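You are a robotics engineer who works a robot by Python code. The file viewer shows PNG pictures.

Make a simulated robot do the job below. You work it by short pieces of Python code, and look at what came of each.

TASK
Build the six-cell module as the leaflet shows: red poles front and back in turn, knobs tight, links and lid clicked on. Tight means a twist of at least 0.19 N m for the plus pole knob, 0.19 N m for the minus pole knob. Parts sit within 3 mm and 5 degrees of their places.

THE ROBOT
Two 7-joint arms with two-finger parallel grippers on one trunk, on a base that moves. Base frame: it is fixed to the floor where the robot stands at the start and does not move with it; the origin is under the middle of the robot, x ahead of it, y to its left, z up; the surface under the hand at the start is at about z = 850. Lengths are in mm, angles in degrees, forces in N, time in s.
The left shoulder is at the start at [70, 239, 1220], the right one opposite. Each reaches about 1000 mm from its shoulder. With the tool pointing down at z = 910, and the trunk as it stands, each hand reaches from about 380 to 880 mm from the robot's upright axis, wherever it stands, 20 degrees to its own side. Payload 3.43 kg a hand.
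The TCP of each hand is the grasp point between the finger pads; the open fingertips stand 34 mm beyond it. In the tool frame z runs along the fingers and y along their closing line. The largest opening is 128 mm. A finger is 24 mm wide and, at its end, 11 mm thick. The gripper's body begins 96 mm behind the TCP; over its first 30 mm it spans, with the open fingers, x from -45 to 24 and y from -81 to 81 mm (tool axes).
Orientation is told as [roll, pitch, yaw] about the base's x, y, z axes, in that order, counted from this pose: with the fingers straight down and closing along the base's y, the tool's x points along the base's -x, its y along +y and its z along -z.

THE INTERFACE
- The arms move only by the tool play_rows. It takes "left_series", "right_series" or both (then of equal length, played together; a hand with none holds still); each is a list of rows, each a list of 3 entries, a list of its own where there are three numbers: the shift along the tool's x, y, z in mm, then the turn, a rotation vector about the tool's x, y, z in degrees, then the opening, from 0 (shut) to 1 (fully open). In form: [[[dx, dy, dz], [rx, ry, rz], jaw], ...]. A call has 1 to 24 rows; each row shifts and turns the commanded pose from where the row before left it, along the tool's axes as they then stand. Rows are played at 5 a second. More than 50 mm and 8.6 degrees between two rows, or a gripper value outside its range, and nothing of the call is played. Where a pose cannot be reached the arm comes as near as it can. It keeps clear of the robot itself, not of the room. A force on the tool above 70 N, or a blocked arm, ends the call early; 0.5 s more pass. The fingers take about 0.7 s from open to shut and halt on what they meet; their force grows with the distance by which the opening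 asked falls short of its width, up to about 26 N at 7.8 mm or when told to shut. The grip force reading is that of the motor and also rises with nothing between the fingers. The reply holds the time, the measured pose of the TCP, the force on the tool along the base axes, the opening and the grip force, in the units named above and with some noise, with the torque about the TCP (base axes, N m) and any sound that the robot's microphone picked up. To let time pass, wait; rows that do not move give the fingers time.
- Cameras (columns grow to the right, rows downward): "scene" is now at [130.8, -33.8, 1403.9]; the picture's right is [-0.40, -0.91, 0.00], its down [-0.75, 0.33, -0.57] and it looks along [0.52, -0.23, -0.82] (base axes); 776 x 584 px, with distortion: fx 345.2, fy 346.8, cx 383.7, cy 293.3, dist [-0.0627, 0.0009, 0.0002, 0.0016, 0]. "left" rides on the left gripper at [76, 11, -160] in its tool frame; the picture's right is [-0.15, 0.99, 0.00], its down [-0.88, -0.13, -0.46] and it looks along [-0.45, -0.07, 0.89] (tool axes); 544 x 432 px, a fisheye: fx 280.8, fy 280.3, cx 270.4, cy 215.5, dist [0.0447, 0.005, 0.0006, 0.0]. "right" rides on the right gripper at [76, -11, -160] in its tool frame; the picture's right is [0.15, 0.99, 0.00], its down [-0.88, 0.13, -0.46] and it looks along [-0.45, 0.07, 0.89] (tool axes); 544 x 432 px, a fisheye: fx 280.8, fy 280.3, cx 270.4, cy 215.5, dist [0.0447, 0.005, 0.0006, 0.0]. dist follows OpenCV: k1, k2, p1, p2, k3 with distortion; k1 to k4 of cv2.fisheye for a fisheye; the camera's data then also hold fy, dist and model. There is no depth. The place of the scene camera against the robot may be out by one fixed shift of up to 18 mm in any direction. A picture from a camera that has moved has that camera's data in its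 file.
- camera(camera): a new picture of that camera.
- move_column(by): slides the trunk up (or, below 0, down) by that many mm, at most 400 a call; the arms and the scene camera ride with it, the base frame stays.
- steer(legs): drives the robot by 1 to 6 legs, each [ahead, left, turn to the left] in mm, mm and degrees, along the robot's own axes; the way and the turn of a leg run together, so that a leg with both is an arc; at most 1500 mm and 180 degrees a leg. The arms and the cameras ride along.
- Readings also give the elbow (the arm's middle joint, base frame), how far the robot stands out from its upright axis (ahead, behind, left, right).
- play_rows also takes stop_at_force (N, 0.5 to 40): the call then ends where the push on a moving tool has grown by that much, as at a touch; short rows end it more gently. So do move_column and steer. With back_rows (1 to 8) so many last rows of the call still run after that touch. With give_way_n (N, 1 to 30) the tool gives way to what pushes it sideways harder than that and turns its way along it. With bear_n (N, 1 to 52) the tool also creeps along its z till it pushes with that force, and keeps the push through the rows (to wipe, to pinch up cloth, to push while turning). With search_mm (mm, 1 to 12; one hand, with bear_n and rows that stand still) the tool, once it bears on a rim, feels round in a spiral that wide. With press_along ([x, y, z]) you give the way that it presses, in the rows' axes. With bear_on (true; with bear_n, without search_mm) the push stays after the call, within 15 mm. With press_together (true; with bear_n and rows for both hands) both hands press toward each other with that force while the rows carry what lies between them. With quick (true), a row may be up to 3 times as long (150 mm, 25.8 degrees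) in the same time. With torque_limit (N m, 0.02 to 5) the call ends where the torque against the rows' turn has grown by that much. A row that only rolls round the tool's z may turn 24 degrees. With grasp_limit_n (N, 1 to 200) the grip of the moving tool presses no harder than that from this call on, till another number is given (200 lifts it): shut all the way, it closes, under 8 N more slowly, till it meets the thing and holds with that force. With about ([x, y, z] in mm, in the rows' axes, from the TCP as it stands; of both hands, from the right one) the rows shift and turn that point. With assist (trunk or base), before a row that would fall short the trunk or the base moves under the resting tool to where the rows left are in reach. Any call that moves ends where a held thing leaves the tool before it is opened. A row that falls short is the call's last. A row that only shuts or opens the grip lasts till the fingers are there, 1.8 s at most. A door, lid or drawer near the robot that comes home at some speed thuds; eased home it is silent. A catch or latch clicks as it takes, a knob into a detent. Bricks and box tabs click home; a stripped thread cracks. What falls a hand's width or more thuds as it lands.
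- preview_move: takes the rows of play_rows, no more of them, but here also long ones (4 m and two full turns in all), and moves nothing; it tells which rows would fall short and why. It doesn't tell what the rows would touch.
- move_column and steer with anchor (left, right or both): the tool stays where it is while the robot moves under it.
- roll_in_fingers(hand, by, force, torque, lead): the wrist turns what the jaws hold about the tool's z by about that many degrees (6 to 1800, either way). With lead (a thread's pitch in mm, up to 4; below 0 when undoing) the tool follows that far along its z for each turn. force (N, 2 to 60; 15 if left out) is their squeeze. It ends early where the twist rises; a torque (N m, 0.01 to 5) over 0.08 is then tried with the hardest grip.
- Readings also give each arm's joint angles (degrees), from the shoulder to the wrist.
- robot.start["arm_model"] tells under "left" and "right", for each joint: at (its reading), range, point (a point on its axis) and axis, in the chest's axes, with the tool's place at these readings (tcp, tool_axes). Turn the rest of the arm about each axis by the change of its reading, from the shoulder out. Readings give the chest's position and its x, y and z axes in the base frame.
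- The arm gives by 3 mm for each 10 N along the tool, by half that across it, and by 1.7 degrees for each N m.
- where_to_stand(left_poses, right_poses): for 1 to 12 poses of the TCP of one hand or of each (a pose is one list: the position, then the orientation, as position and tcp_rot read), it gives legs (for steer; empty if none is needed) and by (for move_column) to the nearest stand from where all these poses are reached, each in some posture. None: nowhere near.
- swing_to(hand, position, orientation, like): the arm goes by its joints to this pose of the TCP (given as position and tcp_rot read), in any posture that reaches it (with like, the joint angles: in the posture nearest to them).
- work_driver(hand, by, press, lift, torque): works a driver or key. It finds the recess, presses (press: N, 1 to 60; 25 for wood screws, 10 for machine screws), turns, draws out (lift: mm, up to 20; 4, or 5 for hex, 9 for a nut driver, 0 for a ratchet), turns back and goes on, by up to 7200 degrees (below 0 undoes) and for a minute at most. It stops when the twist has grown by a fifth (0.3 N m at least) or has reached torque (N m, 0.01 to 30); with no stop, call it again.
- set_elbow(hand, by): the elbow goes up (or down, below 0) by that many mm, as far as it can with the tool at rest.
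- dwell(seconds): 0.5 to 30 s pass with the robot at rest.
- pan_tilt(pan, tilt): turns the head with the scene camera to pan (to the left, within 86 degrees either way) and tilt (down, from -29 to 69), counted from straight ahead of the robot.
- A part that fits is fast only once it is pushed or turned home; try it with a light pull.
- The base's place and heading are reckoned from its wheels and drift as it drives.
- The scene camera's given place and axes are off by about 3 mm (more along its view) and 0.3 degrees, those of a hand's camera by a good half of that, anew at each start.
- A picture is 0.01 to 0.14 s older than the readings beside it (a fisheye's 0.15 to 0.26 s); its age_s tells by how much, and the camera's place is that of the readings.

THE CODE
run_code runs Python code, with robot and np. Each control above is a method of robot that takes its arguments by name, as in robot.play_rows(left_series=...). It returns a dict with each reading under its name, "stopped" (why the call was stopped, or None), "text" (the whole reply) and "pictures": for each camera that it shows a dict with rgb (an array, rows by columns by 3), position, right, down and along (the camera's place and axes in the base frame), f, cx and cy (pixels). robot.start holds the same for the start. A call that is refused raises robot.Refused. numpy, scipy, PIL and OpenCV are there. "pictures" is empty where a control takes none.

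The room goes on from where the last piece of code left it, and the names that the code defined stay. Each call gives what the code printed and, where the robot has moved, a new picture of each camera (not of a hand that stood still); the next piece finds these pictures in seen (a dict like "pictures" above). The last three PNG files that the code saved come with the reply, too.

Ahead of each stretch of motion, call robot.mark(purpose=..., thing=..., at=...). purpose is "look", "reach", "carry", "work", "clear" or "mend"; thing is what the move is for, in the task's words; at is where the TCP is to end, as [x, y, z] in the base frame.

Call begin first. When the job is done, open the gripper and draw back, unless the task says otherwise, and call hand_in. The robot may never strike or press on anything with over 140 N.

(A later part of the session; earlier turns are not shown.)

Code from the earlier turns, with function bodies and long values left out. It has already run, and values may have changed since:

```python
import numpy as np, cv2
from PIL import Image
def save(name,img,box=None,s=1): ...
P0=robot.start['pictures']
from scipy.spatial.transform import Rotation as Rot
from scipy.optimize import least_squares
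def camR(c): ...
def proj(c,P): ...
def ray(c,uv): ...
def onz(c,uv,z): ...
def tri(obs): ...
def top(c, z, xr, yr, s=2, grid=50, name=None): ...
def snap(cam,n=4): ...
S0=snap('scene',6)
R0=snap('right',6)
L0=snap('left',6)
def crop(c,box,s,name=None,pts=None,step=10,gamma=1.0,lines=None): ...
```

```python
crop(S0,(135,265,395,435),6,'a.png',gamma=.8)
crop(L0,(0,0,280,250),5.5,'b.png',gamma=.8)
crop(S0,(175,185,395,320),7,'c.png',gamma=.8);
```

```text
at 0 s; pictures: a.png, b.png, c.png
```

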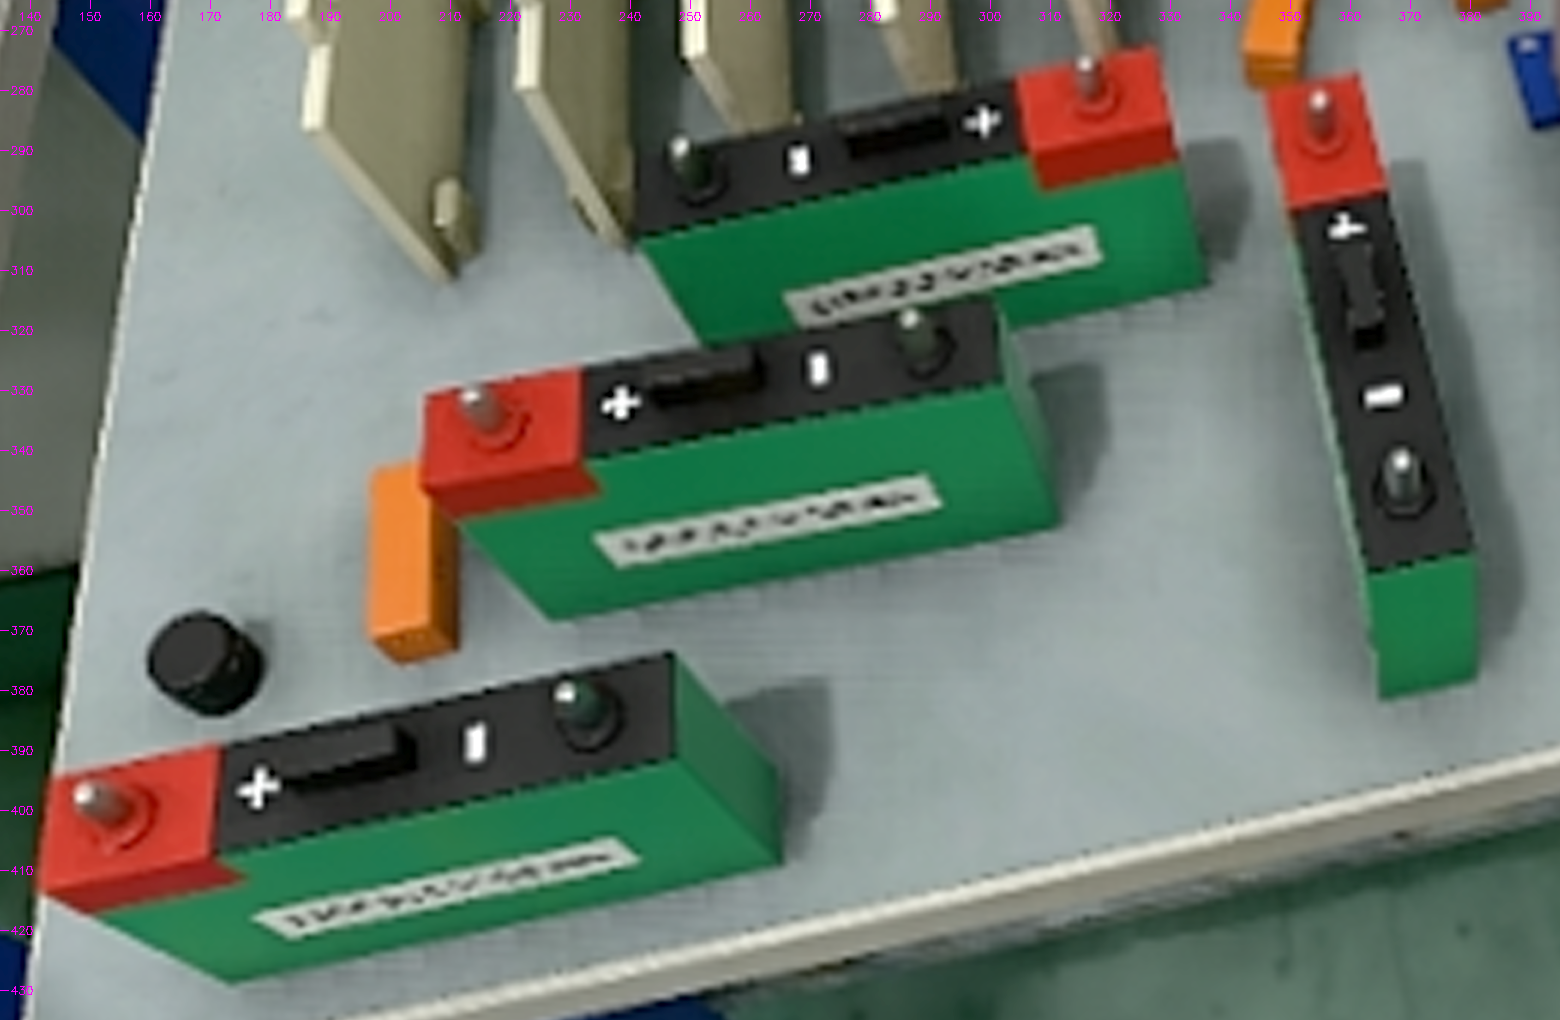

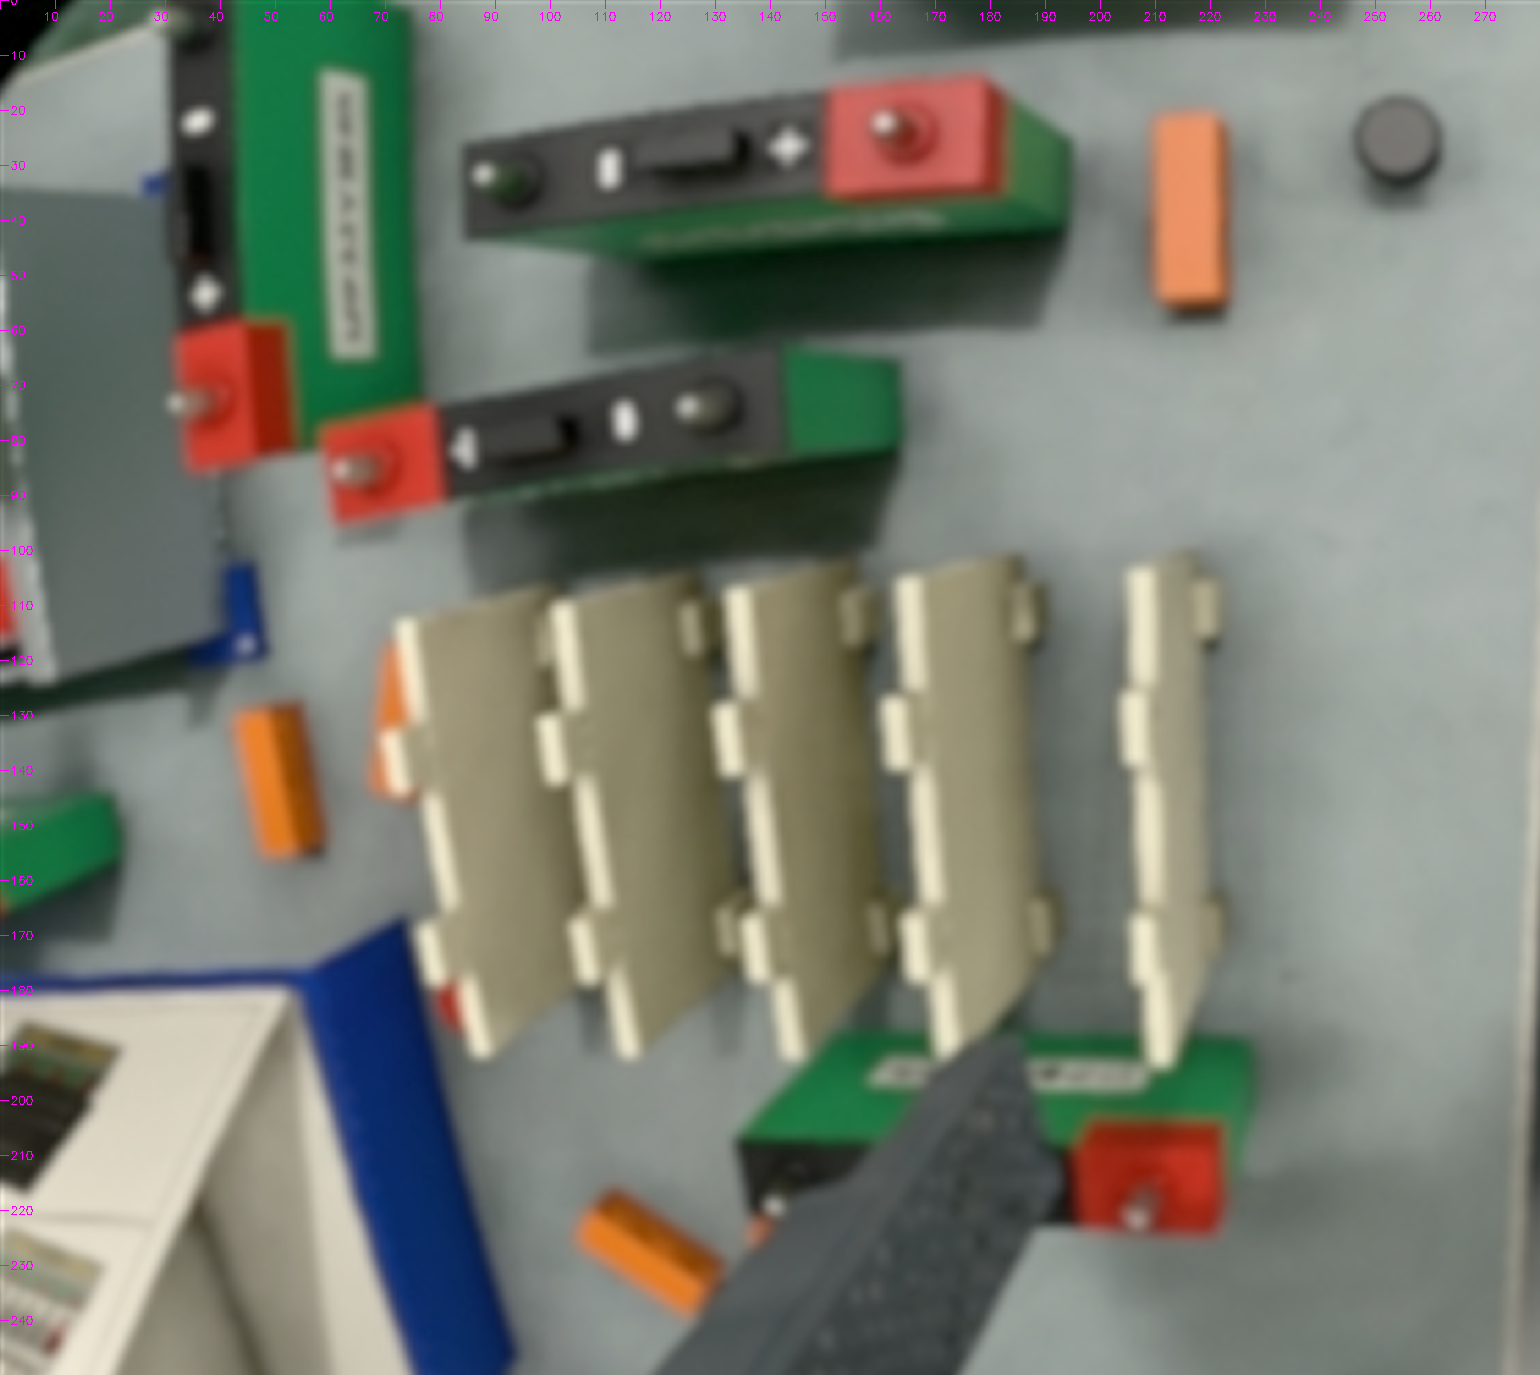

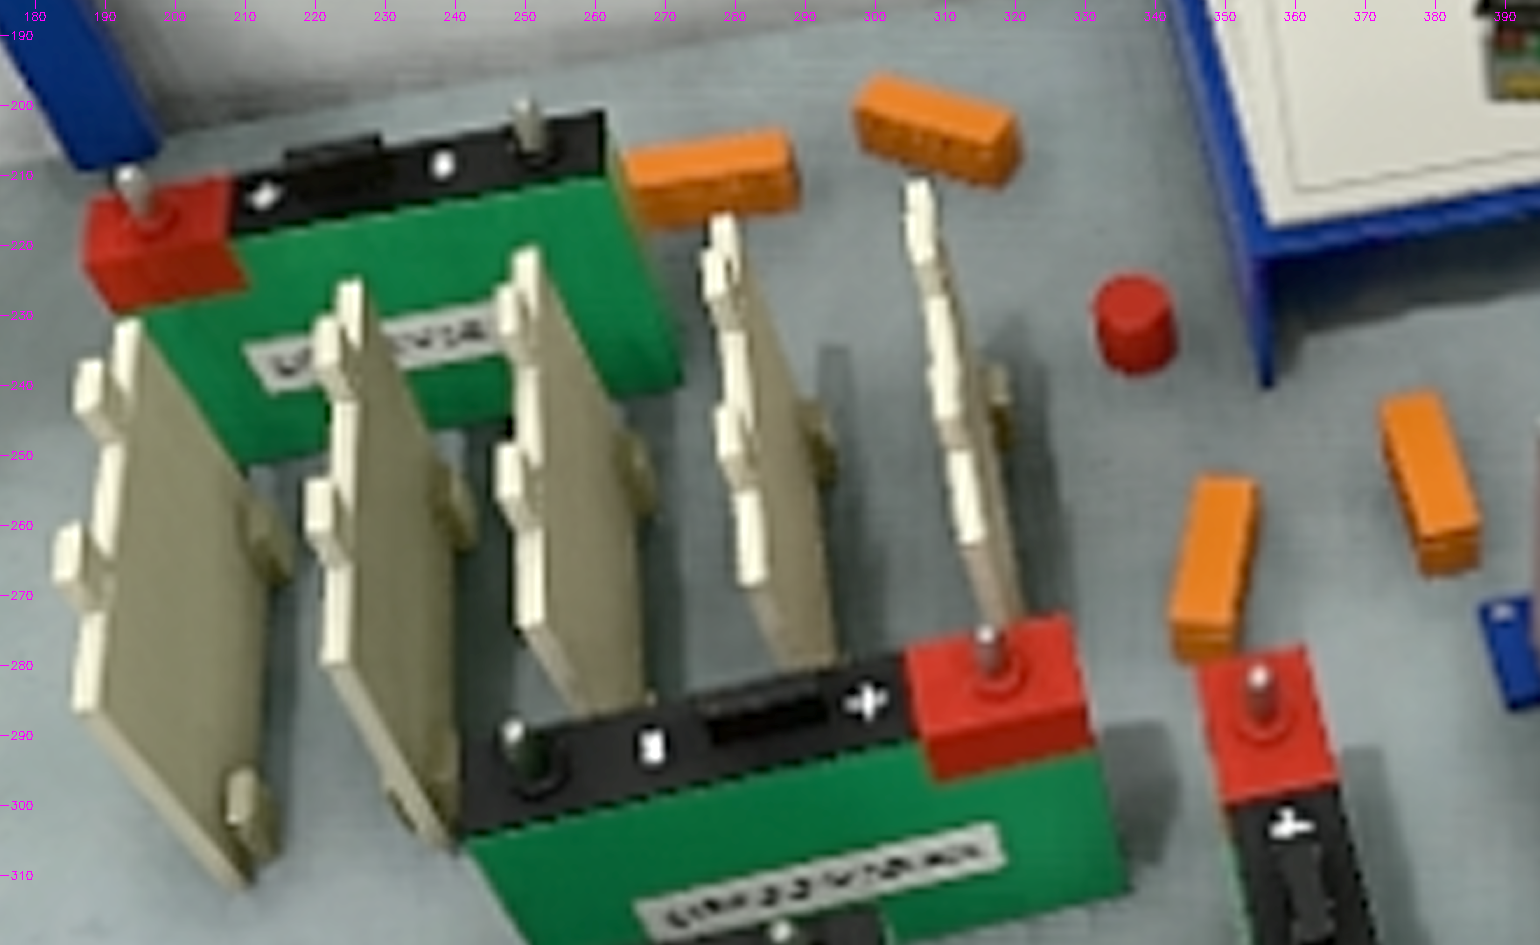

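```python
V={'S0':('scene',S0),'R0':('right',R0),'L0':('left',L0)}
OBS=[]
def add(view,box,s,**kw):
    for k,p in kw.items():
        uv=np.array(box[:2])+np.array(p[:2])/s
        OBS[:]=[o for o in OBS if not(o[0]==view and o[1]==k)]
        OBS.append((view,k,uv,p[2] if len(p)>2 else 0.4))
add('S0',(135,265),6,Bmt=(683,148),Bm=(799,160),Bp=(983,121),Bpt=(1086,65),Cpt=(471,398),Cp=(621,403),Cm=(819,369),Cmt=(909,318),Dpt=(88,796),Dp=(258,787),Dm=(475,743),Dmt=(566,693),Ept=(1320,99),Ep=(1347,227),Em=(1384,395),Emt=(1402,459),Kb=(190,653))
add('S0',(175,185),7,Apt=(128,178),Amt=(525,105))
add('S0',(380,190),7,Fpt=(410,104),Fp=(513,133),h2=(333,635),h4=(570,588),h6=(799,542),sBL=(69,575),sFL=(233,1107),sFR=(1122,905),pL=(218,520),pR=(1096,355))
add('R0',(330,70),6,Emt=(414,180),Em=(342,269),Ep=(264,444),Ept=(235,568),Bpt=(374,735),Bp=(438,744),Bm=(571,793),Bmt=(660,841),Cmt=(636,576),Cm=(672,596),Cpt=(879,713),Dmt=(958,437),Dm=(977,462),Dpt=(1156,576),Kb=(938,705,1))
add('R0',(150,25),7,Fp=(408,1201),Fpt=(527,1275),h2=(838,838),h4=(577,755),h6=(314,678),sFL=(1272,439),sFR=(331,136),pL=(1186,838),pR=(119,508))
add('L0',(0,0),5.5,Cmt=(484,175),Cm=(610,168),Cp=(788,146),Cpt=(884,124),Bpt=(342,470),Bm=(625,420),Bmt=(687,407),Em=(198,121),Ep=(205,293),Ept=(177,403),Amt=(773,1205),Apt=(1137,1216),sBL=(246,644),Kb=(1397,137))
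CAL={'scene':np.zeros(6),'left':np.zeros(6),'right':np.zeros(6)}
def fix(c,cam,cal=None,extra=None):
    k=(CAL if cal is None else cal)[cam].copy()
    if extra is not None: k=k+extra
    R=camR(c); d=dict(c)
    d['position']=np.array(c['position'])+R.T@k[:3]
    R2=Rot.from_rotvec(np.radians(k[3:])).as_matrix()@R
    d['right'],d['down'],d['along']=R2
    return d
PT={}
def bundle(views=None,pv=(0.3,0.03),verbose=True,pri=None):
    obs=[o for o in OBS if views is None or o[0] in views]
    names=sorted({o[1] for o in obs}); names=[n for n in names if sum(o[1]==n for o in obs)>1]
    obs=[o for o in obs if o[1] in names]
    vs=sorted({o[0] for o in obs}); cams=['scene','left','right']
    x0=np.concatenate([np.concatenate([CAL[c] for c in cams]),np.zeros(6*len(vs))]+[tri([(fix(V[o[0]][1],V[o[0]][0]),o[2]) for o in obs if o[1]==n])[0] for n in names])
    sg=np.array([9,9,9,.3,.3,.3]+[1.7,1.7,2.5,.17,.17,.17]*2)
    by={v:([names.index(o[1]) for o in obs if o[0]==v],np.array([o[2] for o in obs if o[0]==v]),np.array([o[3] for o in obs if o[0]==v])) for v in vs}
    def res(x,raw=False):
        cal={c:x[6*i:6*i+6] for i,c in enumerate(cams)}; ex=x[18:18+6*len(vs)].reshape(-1,6); P=x[18+6*len(vs):].reshape(-1,3)
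        r=[];out={}
        for i,v in enumerate(vs):
            idx,uv,s=by[v]; e=proj(fix(V[v][1],V[v][0],cal,ex[i]),P[idx])-uv; out[v]=e; r.append((e/s[:,None]).ravel())
        if raw: return out
        r+=[x[:18]/sg,(ex/np.array([pv[0]]*3+[pv[1]]*3)).ravel()]
        if pri: r.append(np.array(pri(dict(zip(names,P)))).ravel())
        return np.concatenate(r)
    s=least_squares(res,x0,loss='soft_l1',f_scale=2)
    x=s.x
    for i,c in enumerate(cams): CAL[c]=x[6*i:6*i+6]
    P=x[18+6*len(vs):].reshape(-1,3)
    for n,p in zip(names,P): PT[n]=p
    sd=np.sqrt(np.diag(np.linalg.inv(s.jac.T@s.jac)))
    global EX; EX=dict(zip(vs,x[18:18+6*len(vs)].reshape(-1,6)))
    if verbose:
        for i,c in enumerate(cams): print(c,CAL[c].round(2),'sd',sd[6*i:6*i+6].round(2))
        for v,e in res(x,True).items(): print(v,'rms',np.sqrt((e**2).mean()).round(2),[(names[j],ee.round(1).tolist()) for j,ee in zip(by[v][0],e) if np.abs(ee).max()>0.9])
        for i,n in enumerate(names): print(n,PT[n].round(1),sd[18+6*len(vs)+3*i:][:3].round(1))
np.set_printoptions(suppress=True,linewidth=160)
bundle()
```

```text
scene [-0.54 -6.96  3.5   0.11  0.11 -0.13] sd [2.33 2.57 2.24 0.2  0.18 0.14]
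left [ 0.25 -0.46 -0.37 -0.    0.02  0.04] sd [1.68 1.46 1.93 0.15 0.15 0.13]
right [-0.25  0.15  0.11  0.02  0.06 -0.04] sd [1.64 1.48 1.95 0.15 0.14 0.13]
L0 rms 0.09 []
R0 rms 0.11 []
S0 rms 0.1 []
Amt [732.2  -8.6 954. ] [2.4 1.8 3.2]
Apt [751.1 100.7 954.1] [2.6 1.8 3.3]
Bm [510.7   8.8 938.9] [1.7 1.6 2.9]
Bmt [514.9  35.5 954.7] [1.7 1.6 2.8]
Bp [503.4 -41.8 938. ] [1.9 1.7 3.2]
Bpt [498.  -73.  954.8] [1.7 1.6 2.8]
Cm [444.4  19.3 938.5] [1.7 1.6 2.9]
Cmt [438.4  -7.5 955.5] [1.7 1.6 2.8]
Cp [455.   69.1 938.7] [1.7 1.7 2.9]
Cpt [461.2 100.4 954.4] [1.7 1.7 2.8]
Dm [379.1 118.5 938.6] [1.9 1.9 3.3]
Dmt [373.6  91.1 955.9] [1.8 1.8 3.1]
Dpt [392.6 198.6 956. ] [1.9 2.2 3.3]
Em [ 378.5 -111.9  938.8] [1.7 1.7 2.9]
Emt [ 351.8 -106.3  956.1] [1.8 1.7 3. ]
Ep [ 428.6 -121.6  939.4] [1.7 1.7 2.9]
Ept [ 459.7 -127.1  955.2] [1.7 1.7 2.9]
Fp [ 558.6 -372.3  938.3] [2.5 2.5 3.9]
Fpt [ 566.  -340.7  954.1] [2.4 2.3 3.6]
Kb [474.1 214.5 867. ] [1.8 2.  3.4]
h2 [ 477.5 -281.1  851.3] [2.1 2.2 4. ]
h4 [ 464.5 -351.7  851.4] [2.1 2.5 4.2]
h6 [ 452.  -423.3  850.7] [2.1 2.9 4.5]
pL [ 438.4 -216.3  978.6] [1.7 1.8 3. ]
pR [ 399.2 -434.2  977.9] [1.9 2.8 3.5]
sBL [ 524.3 -219.8  855.2] [2.  2.2 3.7]
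sFL [ 356.2 -188.7  854.7] [1.9 1.9 3.7]
sFR [ 312.2 -430.9  853.6] [2.1 2.9 4.1]
at 0 s; pictures: none, as the robot has not moved
```

```python
S=fix(S0,'scene');Rr=fix(R0,'right');Ll=fix(L0,'left')
def px(box,s,p): return np.array(box[:2])+np.array(p)/s
HC=np.array([418.8,-325.2,0]); HY=-10.2
def Rz(a): return Rot.from_euler('z',a,degrees=True).as_matrix()
def toH(p): return (np.asarray(p,float)-HC)@Rz(HY)
def frH(p): return np.asarray(p,float)@Rz(HY).T+HC
pairs={'LW bo':((103,384),(1058,1130)),'LW bi':((146,376),(1012,1117)),'LW fo':((284,898),(1316,470)),'LW fi':((329,889),(1268,455)),
'LT bo':((170,478),(1172,930)),'LT bi':((220,472),(1124,915)),'LT fo':((218,611),(1243,748)),'LT fi':((265,601),(1190,733)),
'RW bi':((893,240),(127,843)),'RW bo':((930,233),(80,833)),'RW fi':((1172,708),(297,146)),'RW fo':((1212,698),(245,138)),
'RT bi':((1030,315),(133,606)),'RT bo':((1072,310),(82,594)),'RT fi':((1107,440),(178,412)),'RT fo':((1146,432),(125,405)),
'front wall L':((322,963),(1228,452)),'front wall R':((1113,788),(345,170)),'back wall R':((857,347),(185,803)),
'rib5 back top':((755,373),(312,808)),'rib3 back top':((513,418),(598,897)),'rib5 back bot':((716,503),(360,768)),'floor BR':((818,470),(243,750))}
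for k,(a,b) in pairs.items():
    p,e=tri([(S,px((380,190),7,a)),(Rr,px((150,25),7,b))]); print(k,toH(p).round(1),e)
for k in ['h2','h4','h6','pL','pR','sBL','sFL','sFR']: print(k,toH(PT[k]).round(1))
for k,p in dict(h1=(1101,523),h3=(829,429),h5=(553,345)).items(): print(k,toH(onz(Rr,px((150,25),7,p),851.2)).round(1))
# cell corners
cs={'C fr bot':[(S,px((135,265),6,(1061,523))),(Rr,px((330,70),6,(447,427)))],
'D fr bot':[(S,px((135,265),6,(783,862))),(Rr,px((330,70),6,(740,310)))],
'E fr bot':[(S,px((135,265),6,(1478,677))),(Rr,px((330,70),6,(255,79)))],
'E fr top':[(S,px((135,265),6,(1475,549))),(Rr,px((330,70),6,(370,90)))],
'E fl top':[(S,px((135,265),6,(1368,572))),(Rr,px((330,70),6,(456,131)))],
'E bl top':[(S,px((135,265),6,(1264,90))),(Rr,px((330,70),6,(228,635)))],
}
for k,o in cs.items():
    p,e=tri(o); print(k,p.round(1),e)
crop(S0,(165,370,225,410),20,'a.png',gamma=.55,step=5)
crop(L0,(100,10,160,50),20,'b.png',gamma=.55,step=5)
crop(S0,(340,290,390,340),20,'c.png',gamma=.55,step=5);
```

```text
LW bo [ 78.6 116.6 942.3] [array([-0.3, -0.2]), array([-0.2, -0.3])]
LW bi [ 78.8 105.3 942.3] [array([-0.4, -0.3]), array([-0.2, -0.5])]
LW fo [-78.8 116.  942.9] [array([0.1, 0. ]), array([0. , 0.1])]
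LW fi [-78.1 105.4 941.6] [array([-0.1, -0. ]), array([-0. , -0.1])]
LT bo [ 19.8 116.4 972.4] [array([-0.1, -0.1]), array([-0.1, -0.1])]
LT bi [ 19.5 105.1 972.4] [array([-0.6, -0.4]), array([-0.4, -0.7])]
LT fo [-20.4 116.1 972.5] [array([0.1, 0. ]), array([0.1, 0.1])]
LT fi [-19.5 105.  971.7] [array([-0., -0.]), array([-0., -0.])]
RW bi [  77.6 -104.3  943.5] [array([-0.2, -0.1]), array([-0.1, -0.2])]
RW bo [  78.6 -116.1  942.6] [array([-0.2, -0.1]), array([-0.2, -0.2])]
RW fi [ -77.9 -105.3  939.4] [array([0.1, 0. ]), array([0.1, 0.1])]
RW fo [ -77.1 -117.   938.4] [array([0.1, 0. ]), array([0.1, 0.1])]
RT bi [  19.3 -104.7  973.6] [array([-0., -0.]), array([-0., -0.])]
RT bo [  19.6 -116.6  972.3] [array([-0.2, -0. ]), array([-0.2, -0.2])]
RT fi [ -20.6 -105.5  971.2] [array([-0., -0.]), array([-0., -0.])]
RT fo [ -19.2 -117.4  969.5] [array([-0.1, -0. ]), array([-0.1, -0.1])]
front wall L [-77.3 103.6 906. ] [array([-0.3, -0.2]), array([-0.2, -0.3])]
front wall R [ -77.1 -103.8  904.2] [array([-0.2, -0. ]), array([-0.1, -0.2])]
back wall R [  76.4 -104.3  903.4] [array([-0.6, -0.2]), array([-0.4, -0.5])]
rib5 back top [ 68.8 -70.6 908.1] [array([0.5, 0.2]), array([0.3, 0.5])]
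rib3 back top [ 69.8   0.9 907.2] [array([0.3, 0.1]), array([0.2, 0.3])]
rib5 back bot [ 70.2 -72.8 850. ] [array([-0., -0.]), array([-0., -0.])]
floor BR [  72.7 -104.9  853.9] [array([-0.5, -0.2]), array([-0.3, -0.4])]
h2 [ 50.   53.8 851.3]
h4 [ 49.7 -18.  851.4]
h6 [ 50.  -90.6 850.7]
pL [ -0.  110.6 978.6]
pR [  -0.  -110.7  977.9]
sBL [ 85.2 122.5 855.2]
sFL [-85.8 123.2 854.7]
sFR [ -86.2 -122.9  853.6]
h1 [-50.4  90.4 851.2]
h3 [-50.3  18.  851.2]
h5 [-50.  -54.1 851.2]
C fr bot [423.1 -23.5 850.9] [array([-0.2, -0.1]), array([-0.1, -0.2])]
D fr bot [358.3  75.1 851.3] [array([-0.2, -0.1]), array([-0.1, -0.2])]
E fr bot [ 331.1 -116.1  851.7] [array([-0.2, -0.1]), array([-0.1, -0.2])]
E fr top [ 331.3 -115.8  937.9] [array([-0.4, -0.2]), array([-0.2, -0.4])]
E fl top [335.7 -89.8 938.7] [array([-0.2, -0.1]), array([-0.1, -0.2])]
E bl top [ 482.  -117.1  938.2] [array([-0.3, -0.2]), array([-0.2, -0.3])]
at 0 s; pictures: a.png, b.png, c.png
```

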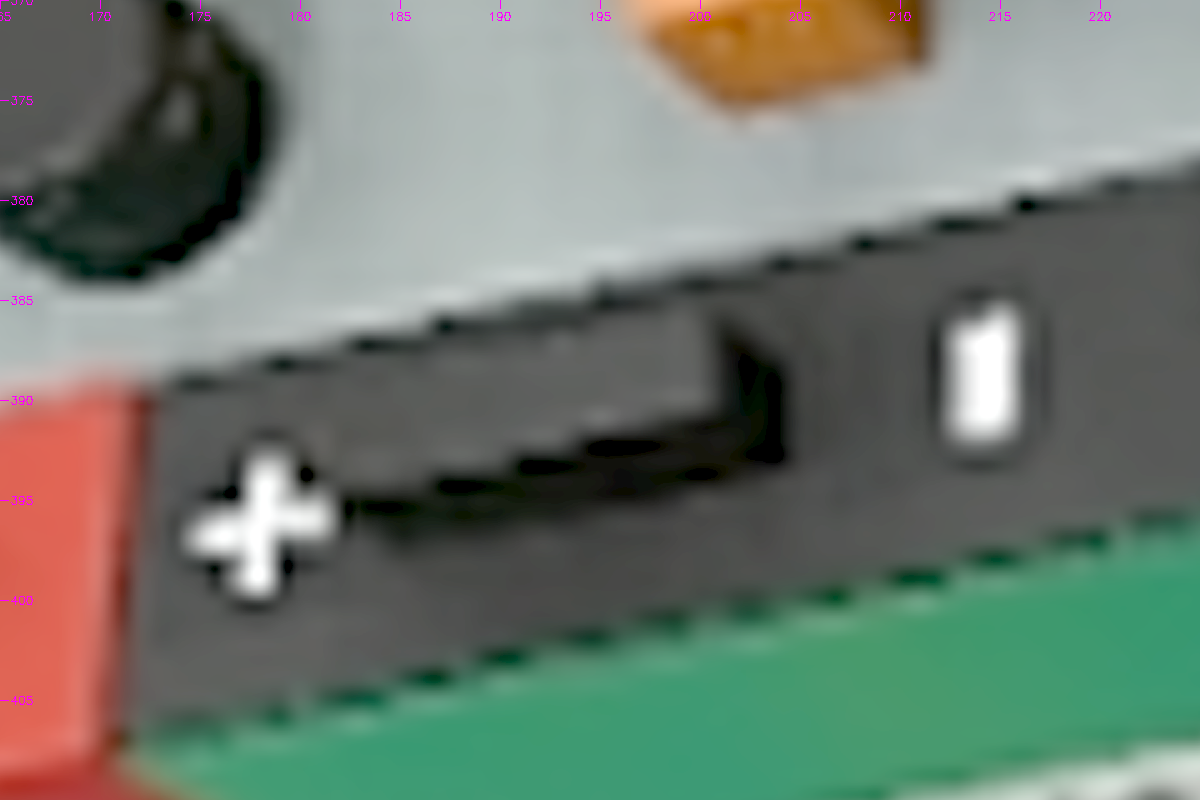

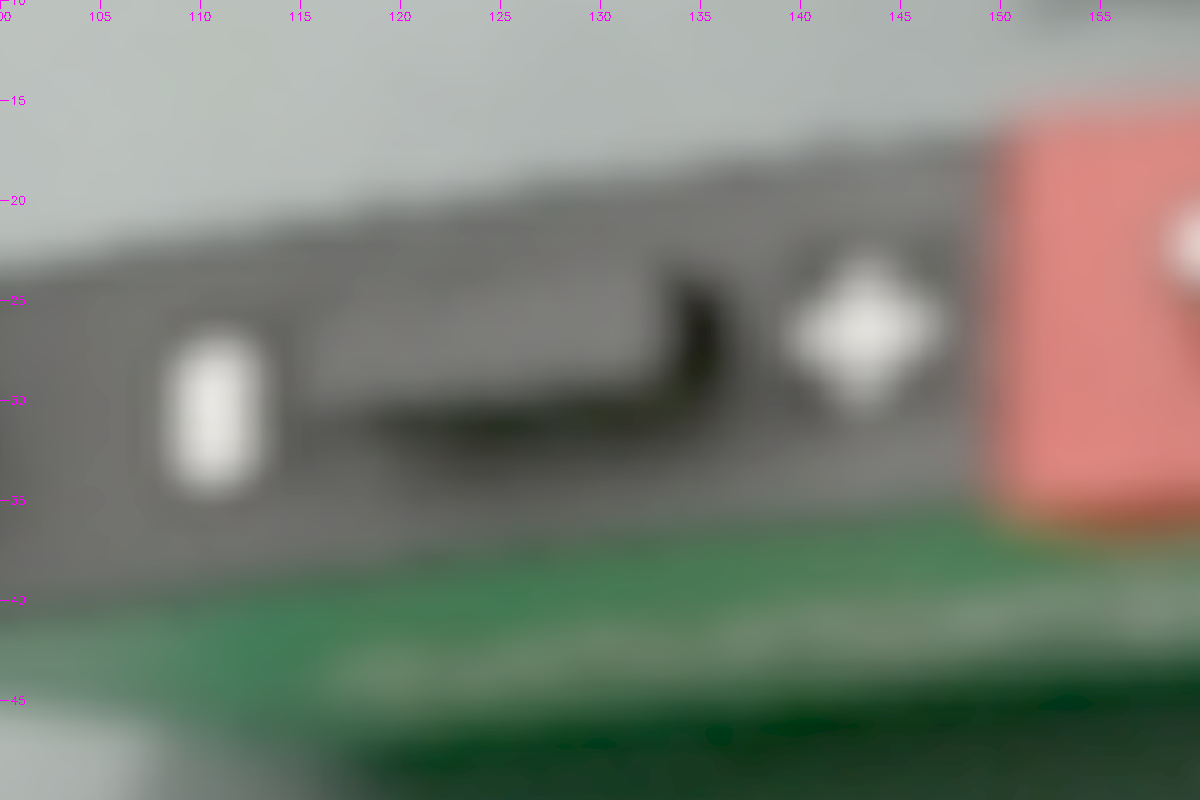

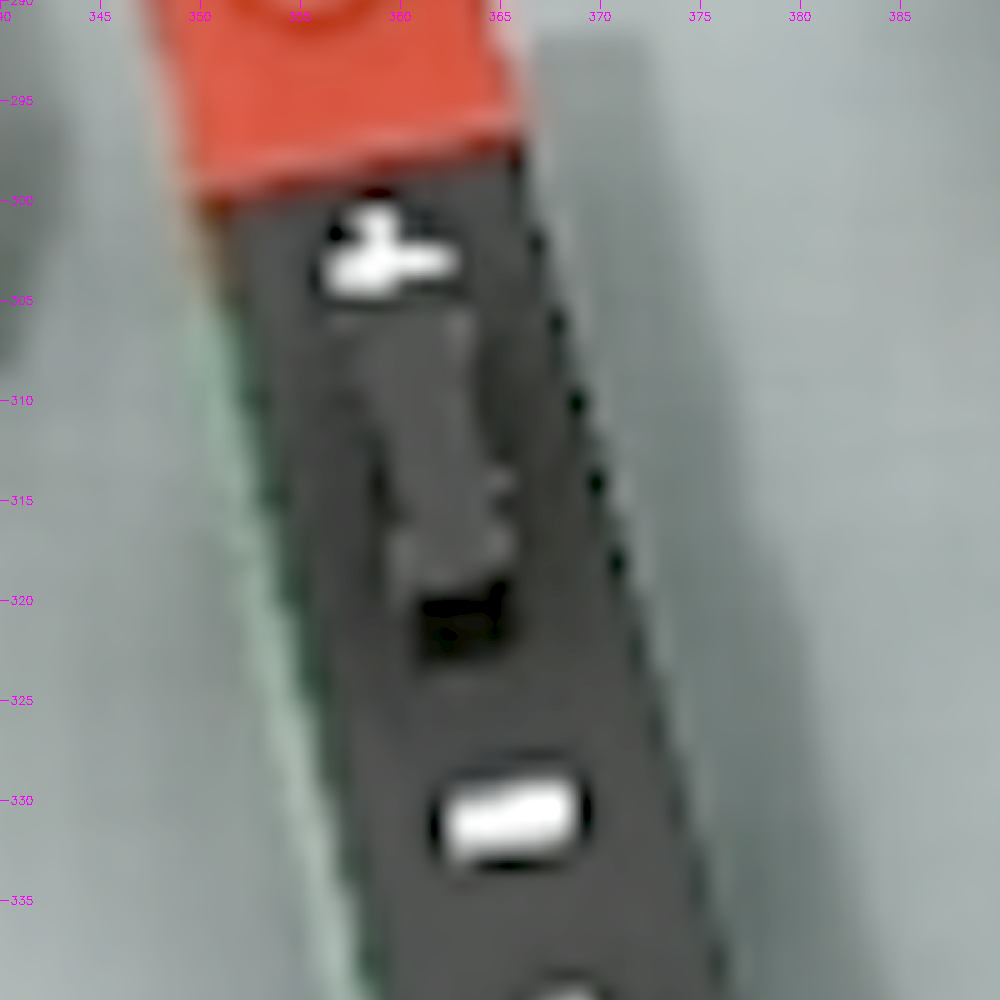

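```python
def cellpose(k):
    a,b=PT[k+'pt'],PT[k+'mt']; c=(a+b)/2; d=a-b
    return np.array([c[0],c[1],938.5]),np.degrees(np.arctan2(d[1],d[0])),np.linalg.norm(d)
PT['Fmt']=onz(S,px((380,190),7,(785,57)),954.3)
for k in 'ABCDEF': print(k,cellpose(k))
cD,yD,_=cellpose('D')
f=lambda p:((p-cD)@Rz(yD)).round(1)
b=onz(S,px((165,370),20,(788,464)),938.5); print('fin bot fr',f(b)); print('fin bot fl',f(onz(S,px((165,370),20,(395,545)),938.5)))
for z in (944,946,948,950): print(z,f(onz(S,px((165,370),20,(718,412)),z)),f(onz(S,px((165,370),20,(712,310)),z)))
cE,yE,_=cellpose('E'); f=lambda p:((p-cE)@Rz(yE)).round(1)
print(f(onz(S,px((340,290),20,(418,665)),938.5)),f(onz(S,px((340,290),20,(518,648)),938.5)))
for z in (944,946,948,950): print(z,f(onz(S,px((340,290),20,(410,598)),z)),f(onz(S,px((340,290),20,(512,580)),z)))
crop(S0,(400,0,590,180),7,'a.png',gamma=.6)
crop(R0,(40,150,500,330),3.4,'b.png',gamma=.5,step=20)
crop(S0,(0,40,130,220),7,'c.png',gamma=.6);
```

```text
A (array([741.62624967,  46.09316105, 938.5       ]), np.float64(80.19603658870845), np.float64(110.93322578640897))
B (array([506.45339837, -18.74566748, 938.5       ]), np.float64(-98.85474580260575), np.float64(109.74235540993428))
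C (array([449.811998  ,  46.42224251, 938.5       ]), np.float64(78.09676723083197), np.float64(110.26186819410636))
D (array([383.10911984, 144.84756466, 938.5       ]), np.float64(79.96556542710015), np.float64(109.20495944246034))
E (array([ 405.74340592, -116.69729842,  938.5       ]), np.float64(-10.911606306258648), np.float64(109.96720117578587))
F (array([ 553.45985565, -394.06323923,  938.5       ]), np.float64(76.76428461124036), np.float64(109.71232421384934))
fin bot fr [-12.9   2.7   0. ]
fin bot fl [14.7  2.4  0. ]
944 [-10.4   0.2   5.5] [-9.6 -7.5  5.5]
946 [-11.3   1.1   7.5] [-10.6  -6.5   7.5]
948 [-12.2   2.    9.5] [-11.5  -5.6   9.5]
950 [-13.1   2.9  11.5] [-12.4  -4.6  11.5]
[-13.1   4.2   0. ] [-13.4  -3.6   0. ]
944 [-10.3   4.    5.5] [-10.5  -4.    5.5]
946 [-11.5   4.1   7.5] [-11.7  -3.8   7.5]
948 [-12.7   4.2   9.5] [-12.9  -3.7   9.5]
950 [-13.8   4.3  11.5] [-14.   -3.6  11.5]
at 0 s; pictures: a.png, b.png, c.png
```

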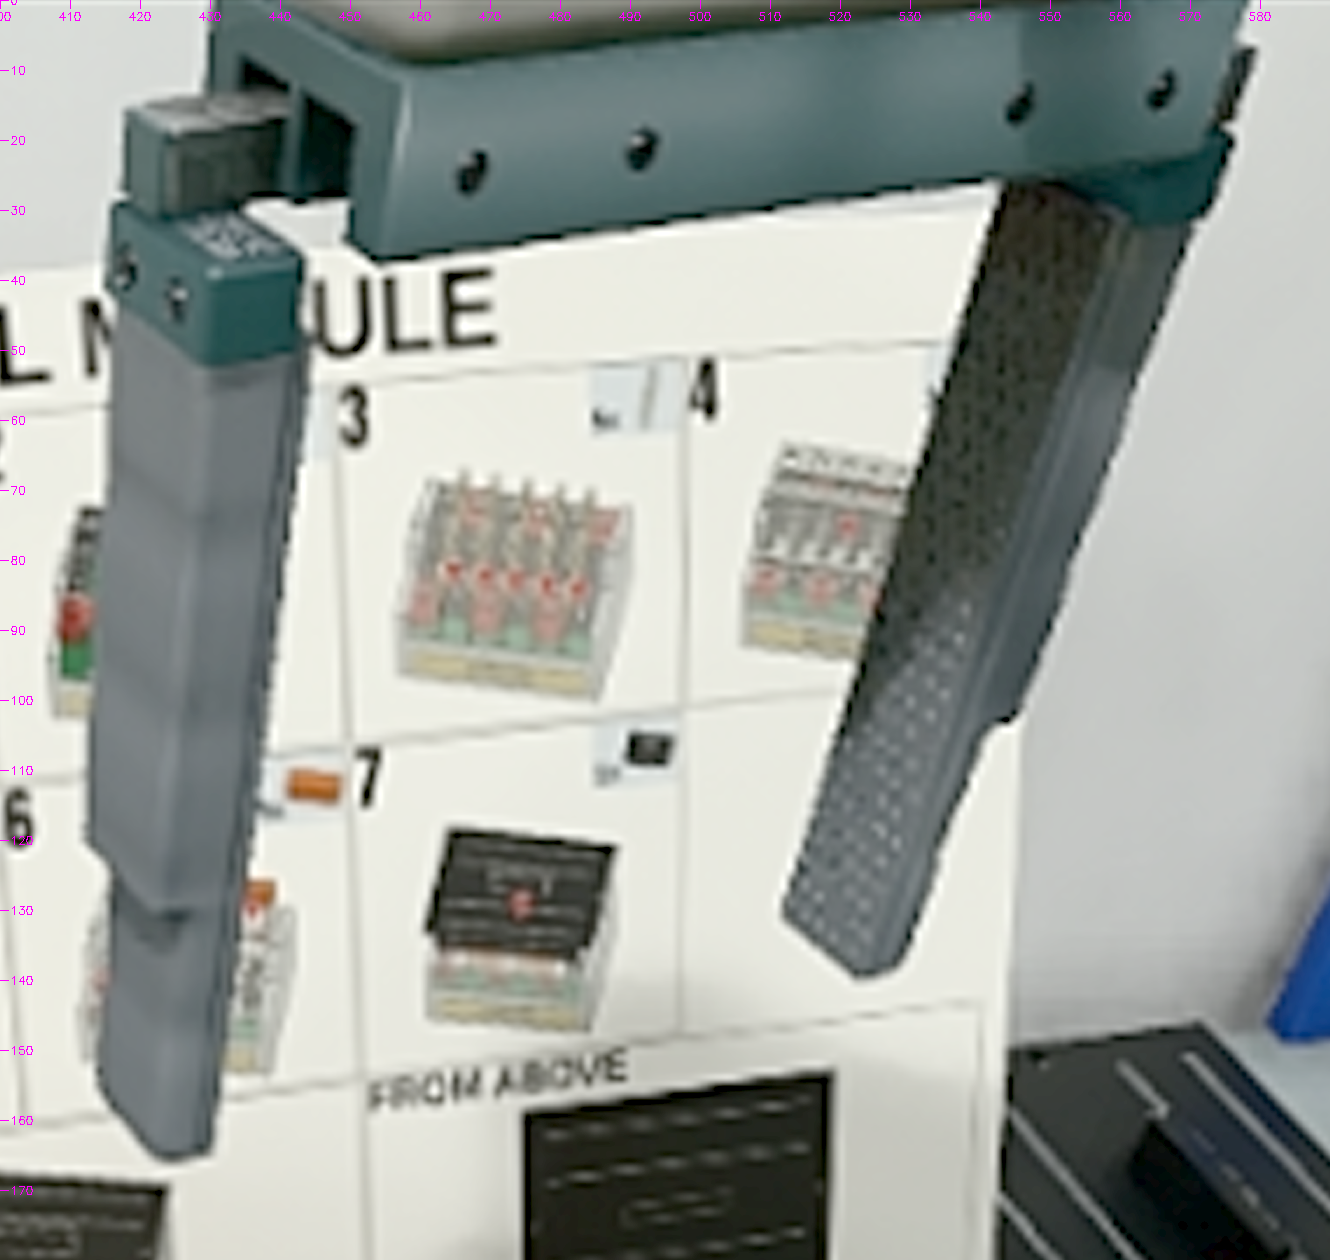

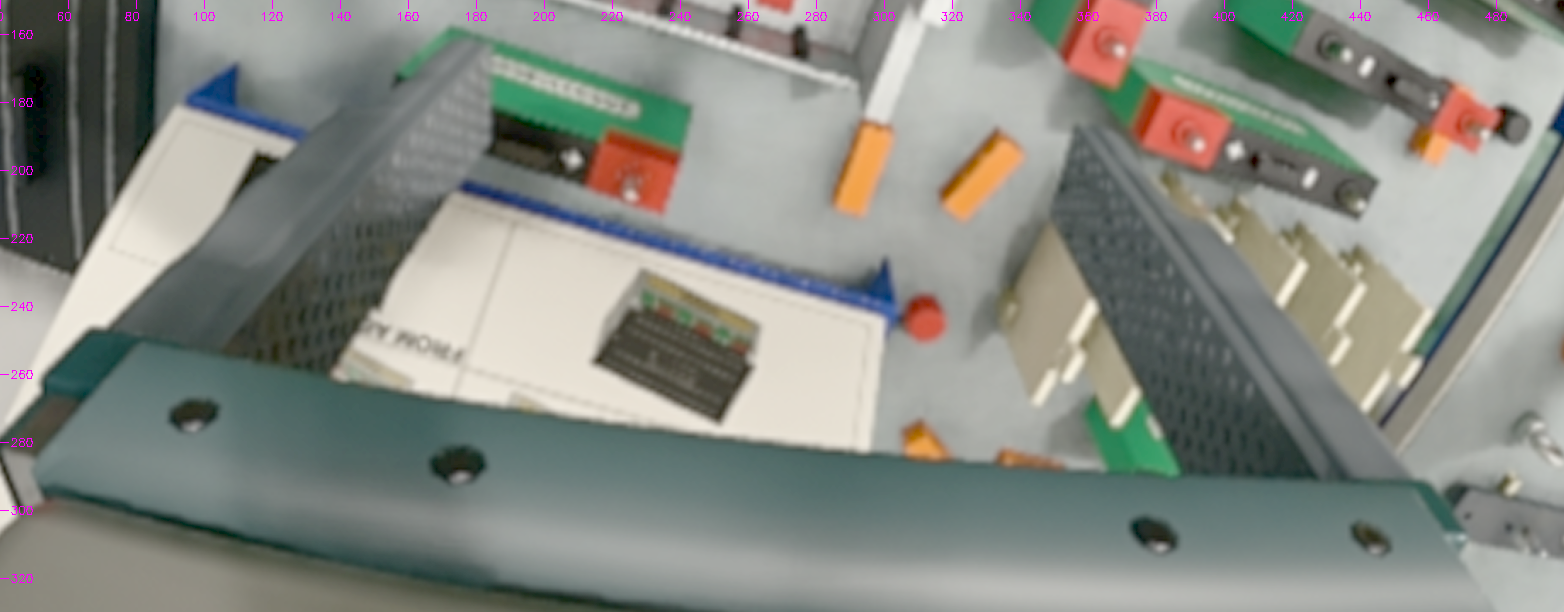

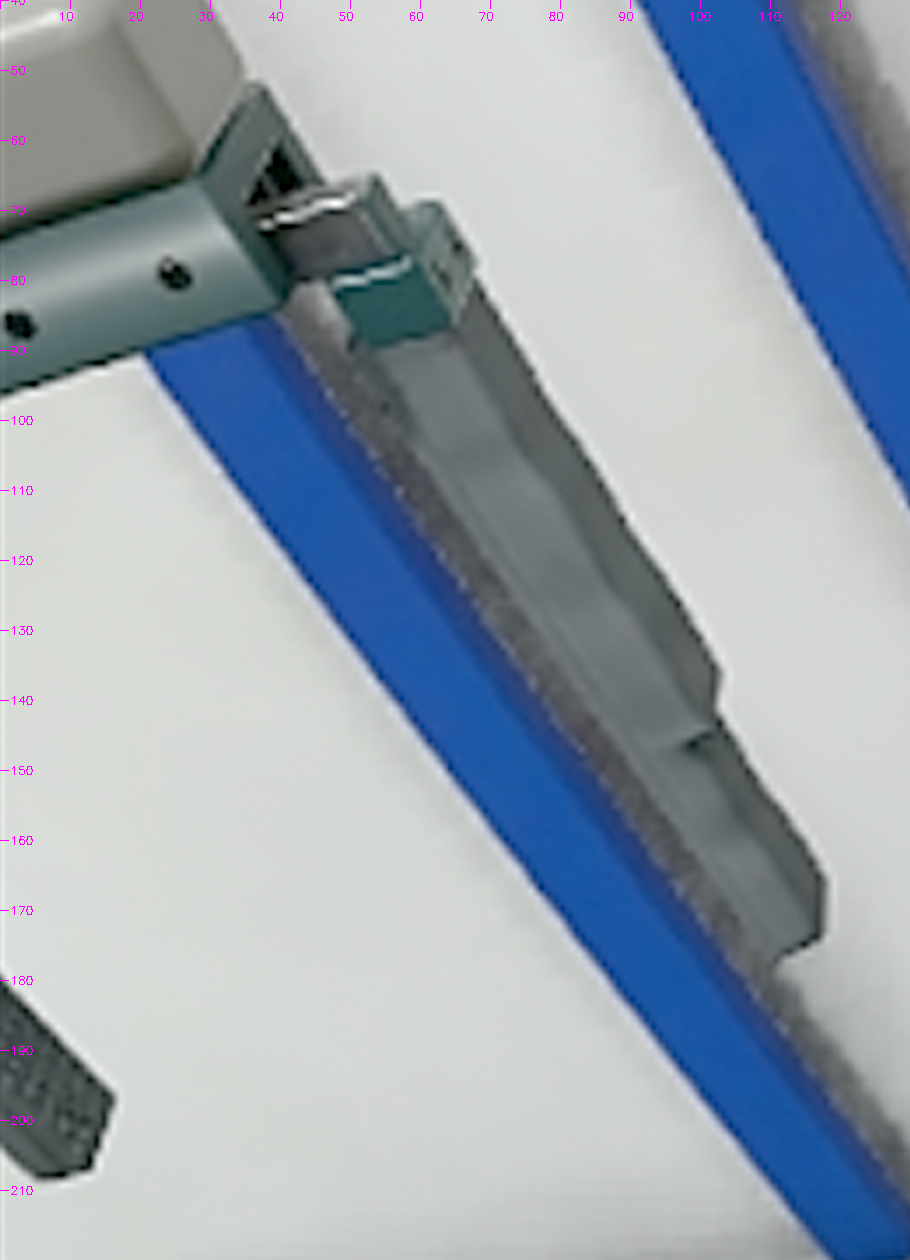

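```python
R0m=np.diag([-1.,1,-1])
def RT(rpy): return Rot.from_euler('xyz',rpy,degrees=True).as_matrix()@R0m
def rpy_of(R): return Rot.from_matrix(R@R0m).as_euler('xyz',degrees=True)
ST={'r':robot.start}
def pose(h='right',r=None):
    r=r or ST['r']; return np.array(r[h+'_position'],float),RT(r[h+'_tcp_rot'])
def asR(o): 
    if np.ndim(o)==0: return RT([0,0,o])
    return RT(o) if np.ndim(o)==1 else np.array(o)
def rows_from(p,R,seq):
    rows=[]
    for q,Q,j in seq:
        rows.append([(R.T@(q-p)).round(3).tolist(),np.degrees(Rot.from_matrix(R.T@Q).as_rotvec()).round(3).tolist(),float(np.clip(j,0,1))]); p,R=q,Q
    return rows
def prev(wps,h='right'):
    p,R=pose(h); rows=rows_from(p,R,[(np.array(w[0],float),asR(w[1]),0.5) for w in wps])
    r=robot.preview_move(**{h+'_series':rows}); print(r['text']); return r
sl=lambda i,z=938.5:frH([0,126-36*i,z])
prev([((506,-19,1030),-9),((506,-19,974),-9),((506,-19,1100),-9),(sl(1,1100),-100),(sl(1,974),-100),(sl(1,1030),-100),((406,-117,1030),-11),((406,-117,974),-11),((450,46,1030),-102),((450,46,974),-102),((383,145,1100),-100),((383,145,974),-100),((474,214,1000),-10),((474,214,888),-10)])
prev([((550,-100,1100),-9),((742,46,1100),-10),((742,46,974),-10),((790,-50,1000),-100),((790,-50,888),-100),((553,-394,1100),-13),((553,-394,974),-13),(sl(6,1100),-100),(sl(6,974),-100)])
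for nm,pp in dict(bl=((356.5,217),(298,242)),).items(): print(tri([(S,np.array(pp[0])),(Rr,np.array(pp[1]))]))
print(tri([(S,np.array((356.5,217.))),(Ll,np.array((53,180.)))]))
```

```text
every row is in reach
every row is in reach
(array([ 646.05975717, -200.22212289,  905.87282155]), [array([0.7, 0.6]), array([0.4, 0.9])])
(array([ 643.67333794, -198.31413411,  910.94410356]), [array([ 0.1, -0.2]), array([ 0.2, -0.2])])
at 0 s; pictures: scene
```

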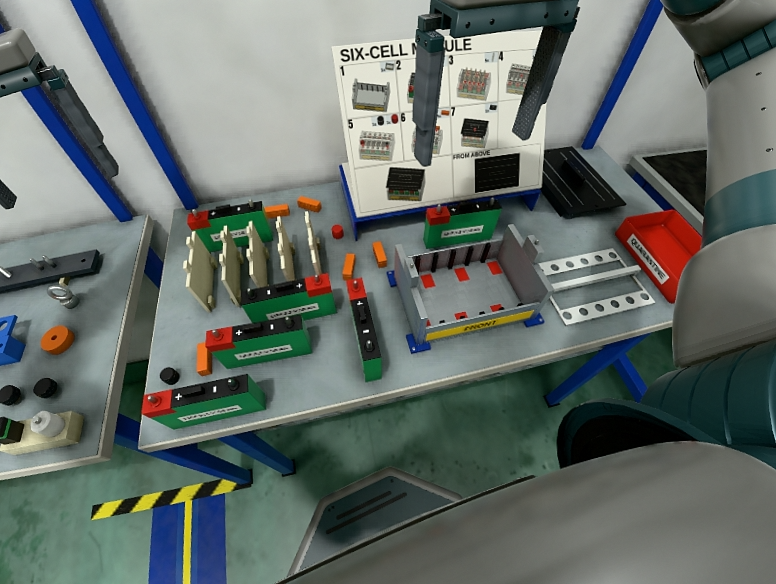

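```python
def onplane(c,uv,p0,n):
    r=ray(c,uv)[0]; p=np.array(c['position']); return p+r*((np.array(p0)-p)@n/(r@n))
bl=np.array([644.,-198.5,910]); nW=Rz(HY)@[0,1,0]
tl=onplane(S,(332,46),bl,nW); print('top left',tl.round(),toH(tl).round(),toH(bl).round(), 'br',onz(S,(542,187),910).round(),toH(onz(S,(542,187),910)).round())
from scipy.spatial.transform import Slerp
def plan(p0,R0_,j0,wps,vmax=42,amax=14,wmax=8.0,v0=None,v1=None):
    # wps: (pos, orientation, jaw, blend radius); returns poses per row along a rounded path
    P=[np.array(p0,float)]+[np.array(w[0],float) for w in wps]; Q=[R0_]+[asR(w[1]) for w in wps]; J=[j0]+[w[2] for w in wps]
    Bl=[0]+[(w[3] if len(w)>3 else 0) for w in wps]; n=len(P)
    sler=Slerp(np.arange(n),Rot.from_matrix(np.array(Q)))
    X=np.array([np.r_[P[i],i] for i in range(n)])
    L=[max(np.linalg.norm(P[i+1]-P[i]),1e-6) for i in range(n-1)]
    pts=[X[0]]
    for i in range(1,n):
        if i<n-1 and Bl[i]>0:
            a=X[i]+(X[i-1]-X[i])*min(Bl[i]/L[i-1],0.5 if i>1 else 0.95); b=X[i]+(X[i+1]-X[i])*min(Bl[i]/L[i],0.5 if i<n-2 else 0.95)
            s=pts[-1]; pts+= [s+(a-s)*t for t in np.linspace(0,1,60)[1:]]
            pts+=[(1-t)**2*a+2*t*(1-t)*X[i]+t*t*b for t in np.linspace(0,1,40)[1:]]
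        else:
            s=pts[-1]; pts+=[s+(X[i]-s)*t for t in np.linspace(0,1,60)[1:]]
    pts=np.array(pts); pts[:,3]=np.clip(pts[:,3],0,n-1); Rs=sler(pts[:,3])
    dl=np.linalg.norm(np.diff(pts[:,:3],axis=0),axis=1); da=np.degrees((Rs[:-1].inv()*Rs[1:]).magnitude())
    ds=np.maximum(np.maximum(dl,da*vmax/wmax),1e-6); s=np.r_[0,np.cumsum(ds)]; T=s[-1]
    sf=np.linspace(0,T,2000); e0=(amax/2 if v0 is None else v0); e1=(amax/2 if v1 is None else v1)
    v=np.minimum(vmax,np.minimum(np.sqrt(e0**2+2*amax*sf),np.sqrt(e1**2+2*amax*(T-sf))))
    t=np.r_[0,np.cumsum(np.diff(sf)/((v[1:]+v[:-1])/2))]; N=max(1,int(np.ceil(t[-1])))
    sk=np.interp(np.linspace(0,t[-1],N+1)[1:],t,sf); out=[]
    for x in sk:
        y=np.array([np.interp(x,s,pts[:,k]) for k in range(4)]); out.append((y[:3],sler(np.clip(y[3],0,n-1)).as_matrix(),np.interp(y[3],np.arange(n),J)))
    return out
JAW={'right':1.0,'left':1.0}
def show(r,h='right'):
    print('t',r['time'],'pos',r[h+'_position'],'rot',r[h+'_tcp_rot'],'F',r[h+'_wrist_force'],'M',r[h+'_moment'],'w',r[h+'_width'],'g',r[h+'_grip_force'],'stop',r['stopped'])
    extra=[l for l in r['text'].split('\n') if not any(l.startswith(k) for k in ('time','left_','right_','trunk travel','robot x','stands out','chest','head pan'))]
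    if extra: print('   ',' | '.join(extra))
def play(rows,h='right',other=None,quiet=False,**kw):
    n=len(rows); k=int(np.ceil(n/24)); idx=np.linspace(0,n,k+1).round().astype(int)
    for a,b in zip(idx[:-1],idx[1:]):
        args={h+'_series':rows[a:b]}
        if other is not None: args[('left' if h=='right' else 'right')+'_series']=other[a:b]
        r=robot.play_rows(**args,**kw); ST['r']=r; JAW[h]=rows[b-1][2]
        if not quiet or r['stopped']: show(r,h)
        if r['stopped']: break
    return r
def mkrows(wps,h='right',start=None,**kw):
    p,R=start or pose(h); return rows_from(p,R,plan(p,R,JAW[h],wps,**kw))
def go(wps,h='right',pk={},hold=0,**kw):
    rows=mkrows(wps,h,**pk); rows+=[[[0,0,0],[0,0,0],rows[-1][2]]]*hold
    return play(rows,h,**kw)
def mark(purpose,thing,at): robot.mark(purpose=purpose,thing=thing,at=[round(float(a),1) for a in at])
def look(cam='right',n=4):
    ims=[];cs=[]
    for i in range(n):
        r=robot.camera(camera=cam); c=r['pictures'][cam]; ims.append(c['rgb'].astype(np.float32)); cs.append(c)
    c=dict(cs[-1]); c['rgb']=np.clip(np.mean(ims,0)+.5,0,255).astype(np.uint8)
    for k in ('position','right','down','along'): c[k]=np.mean([x[k] for x in cs],0)
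    c['spread']=np.std([x['position'] for x in cs],0)
    return c
r=robot.camera(camera='right'); print(r.keys(), r['text'])
cB,yB,_=cellpose('B')
rows=mkrows([((cB[0],cB[1],1075),yB+90,0.45,70),((cB[0],cB[1],1015),yB+90,0.40)]); print(len(rows)); print(np.array([r[0]+r[1]+[r[2]] for r in rows]).round(1))
```

```text
top left [ 774. -222. 1178.] [ 331.  165. 1178.] [199. 165. 910.] br [ 568. -615.  910.] [ 198. -258.  910.]
dict_keys(['stopped', 'text', 'taken', 'pictures']) taken
11
[[-2.9 11.3  5.5 -0.  -0.   0.4  1. ]
 [-5.6 22.3 10.8 -0.  -0.   0.7  0.9]
 [-7.7 32.7 15.7 -0.  -0.   1.1  0.9]
 [-7.6 35.2 16.8 -0.  -0.   1.2  0.8]
 [-6.9 35.3 16.8 -0.  -0.   1.2  0.7]
 [-6.2 35.4 16.9 -0.  -0.   1.2  0.6]
 [-5.4 35.5 16.9 -0.  -0.   1.2  0.6]
 [-4.3 32.8 21.7 -0.  -0.   2.   0.5]
 [-2.1 21.6 29.8 -0.  -0.   0.   0.4]
 [-0.6  6.3 24.5  0.   0.   0.   0.4]
 [-0.   0.5 12.9  0.   0.   0.   0.4]]
at 0 s; pictures: none, as the robot has not moved
```

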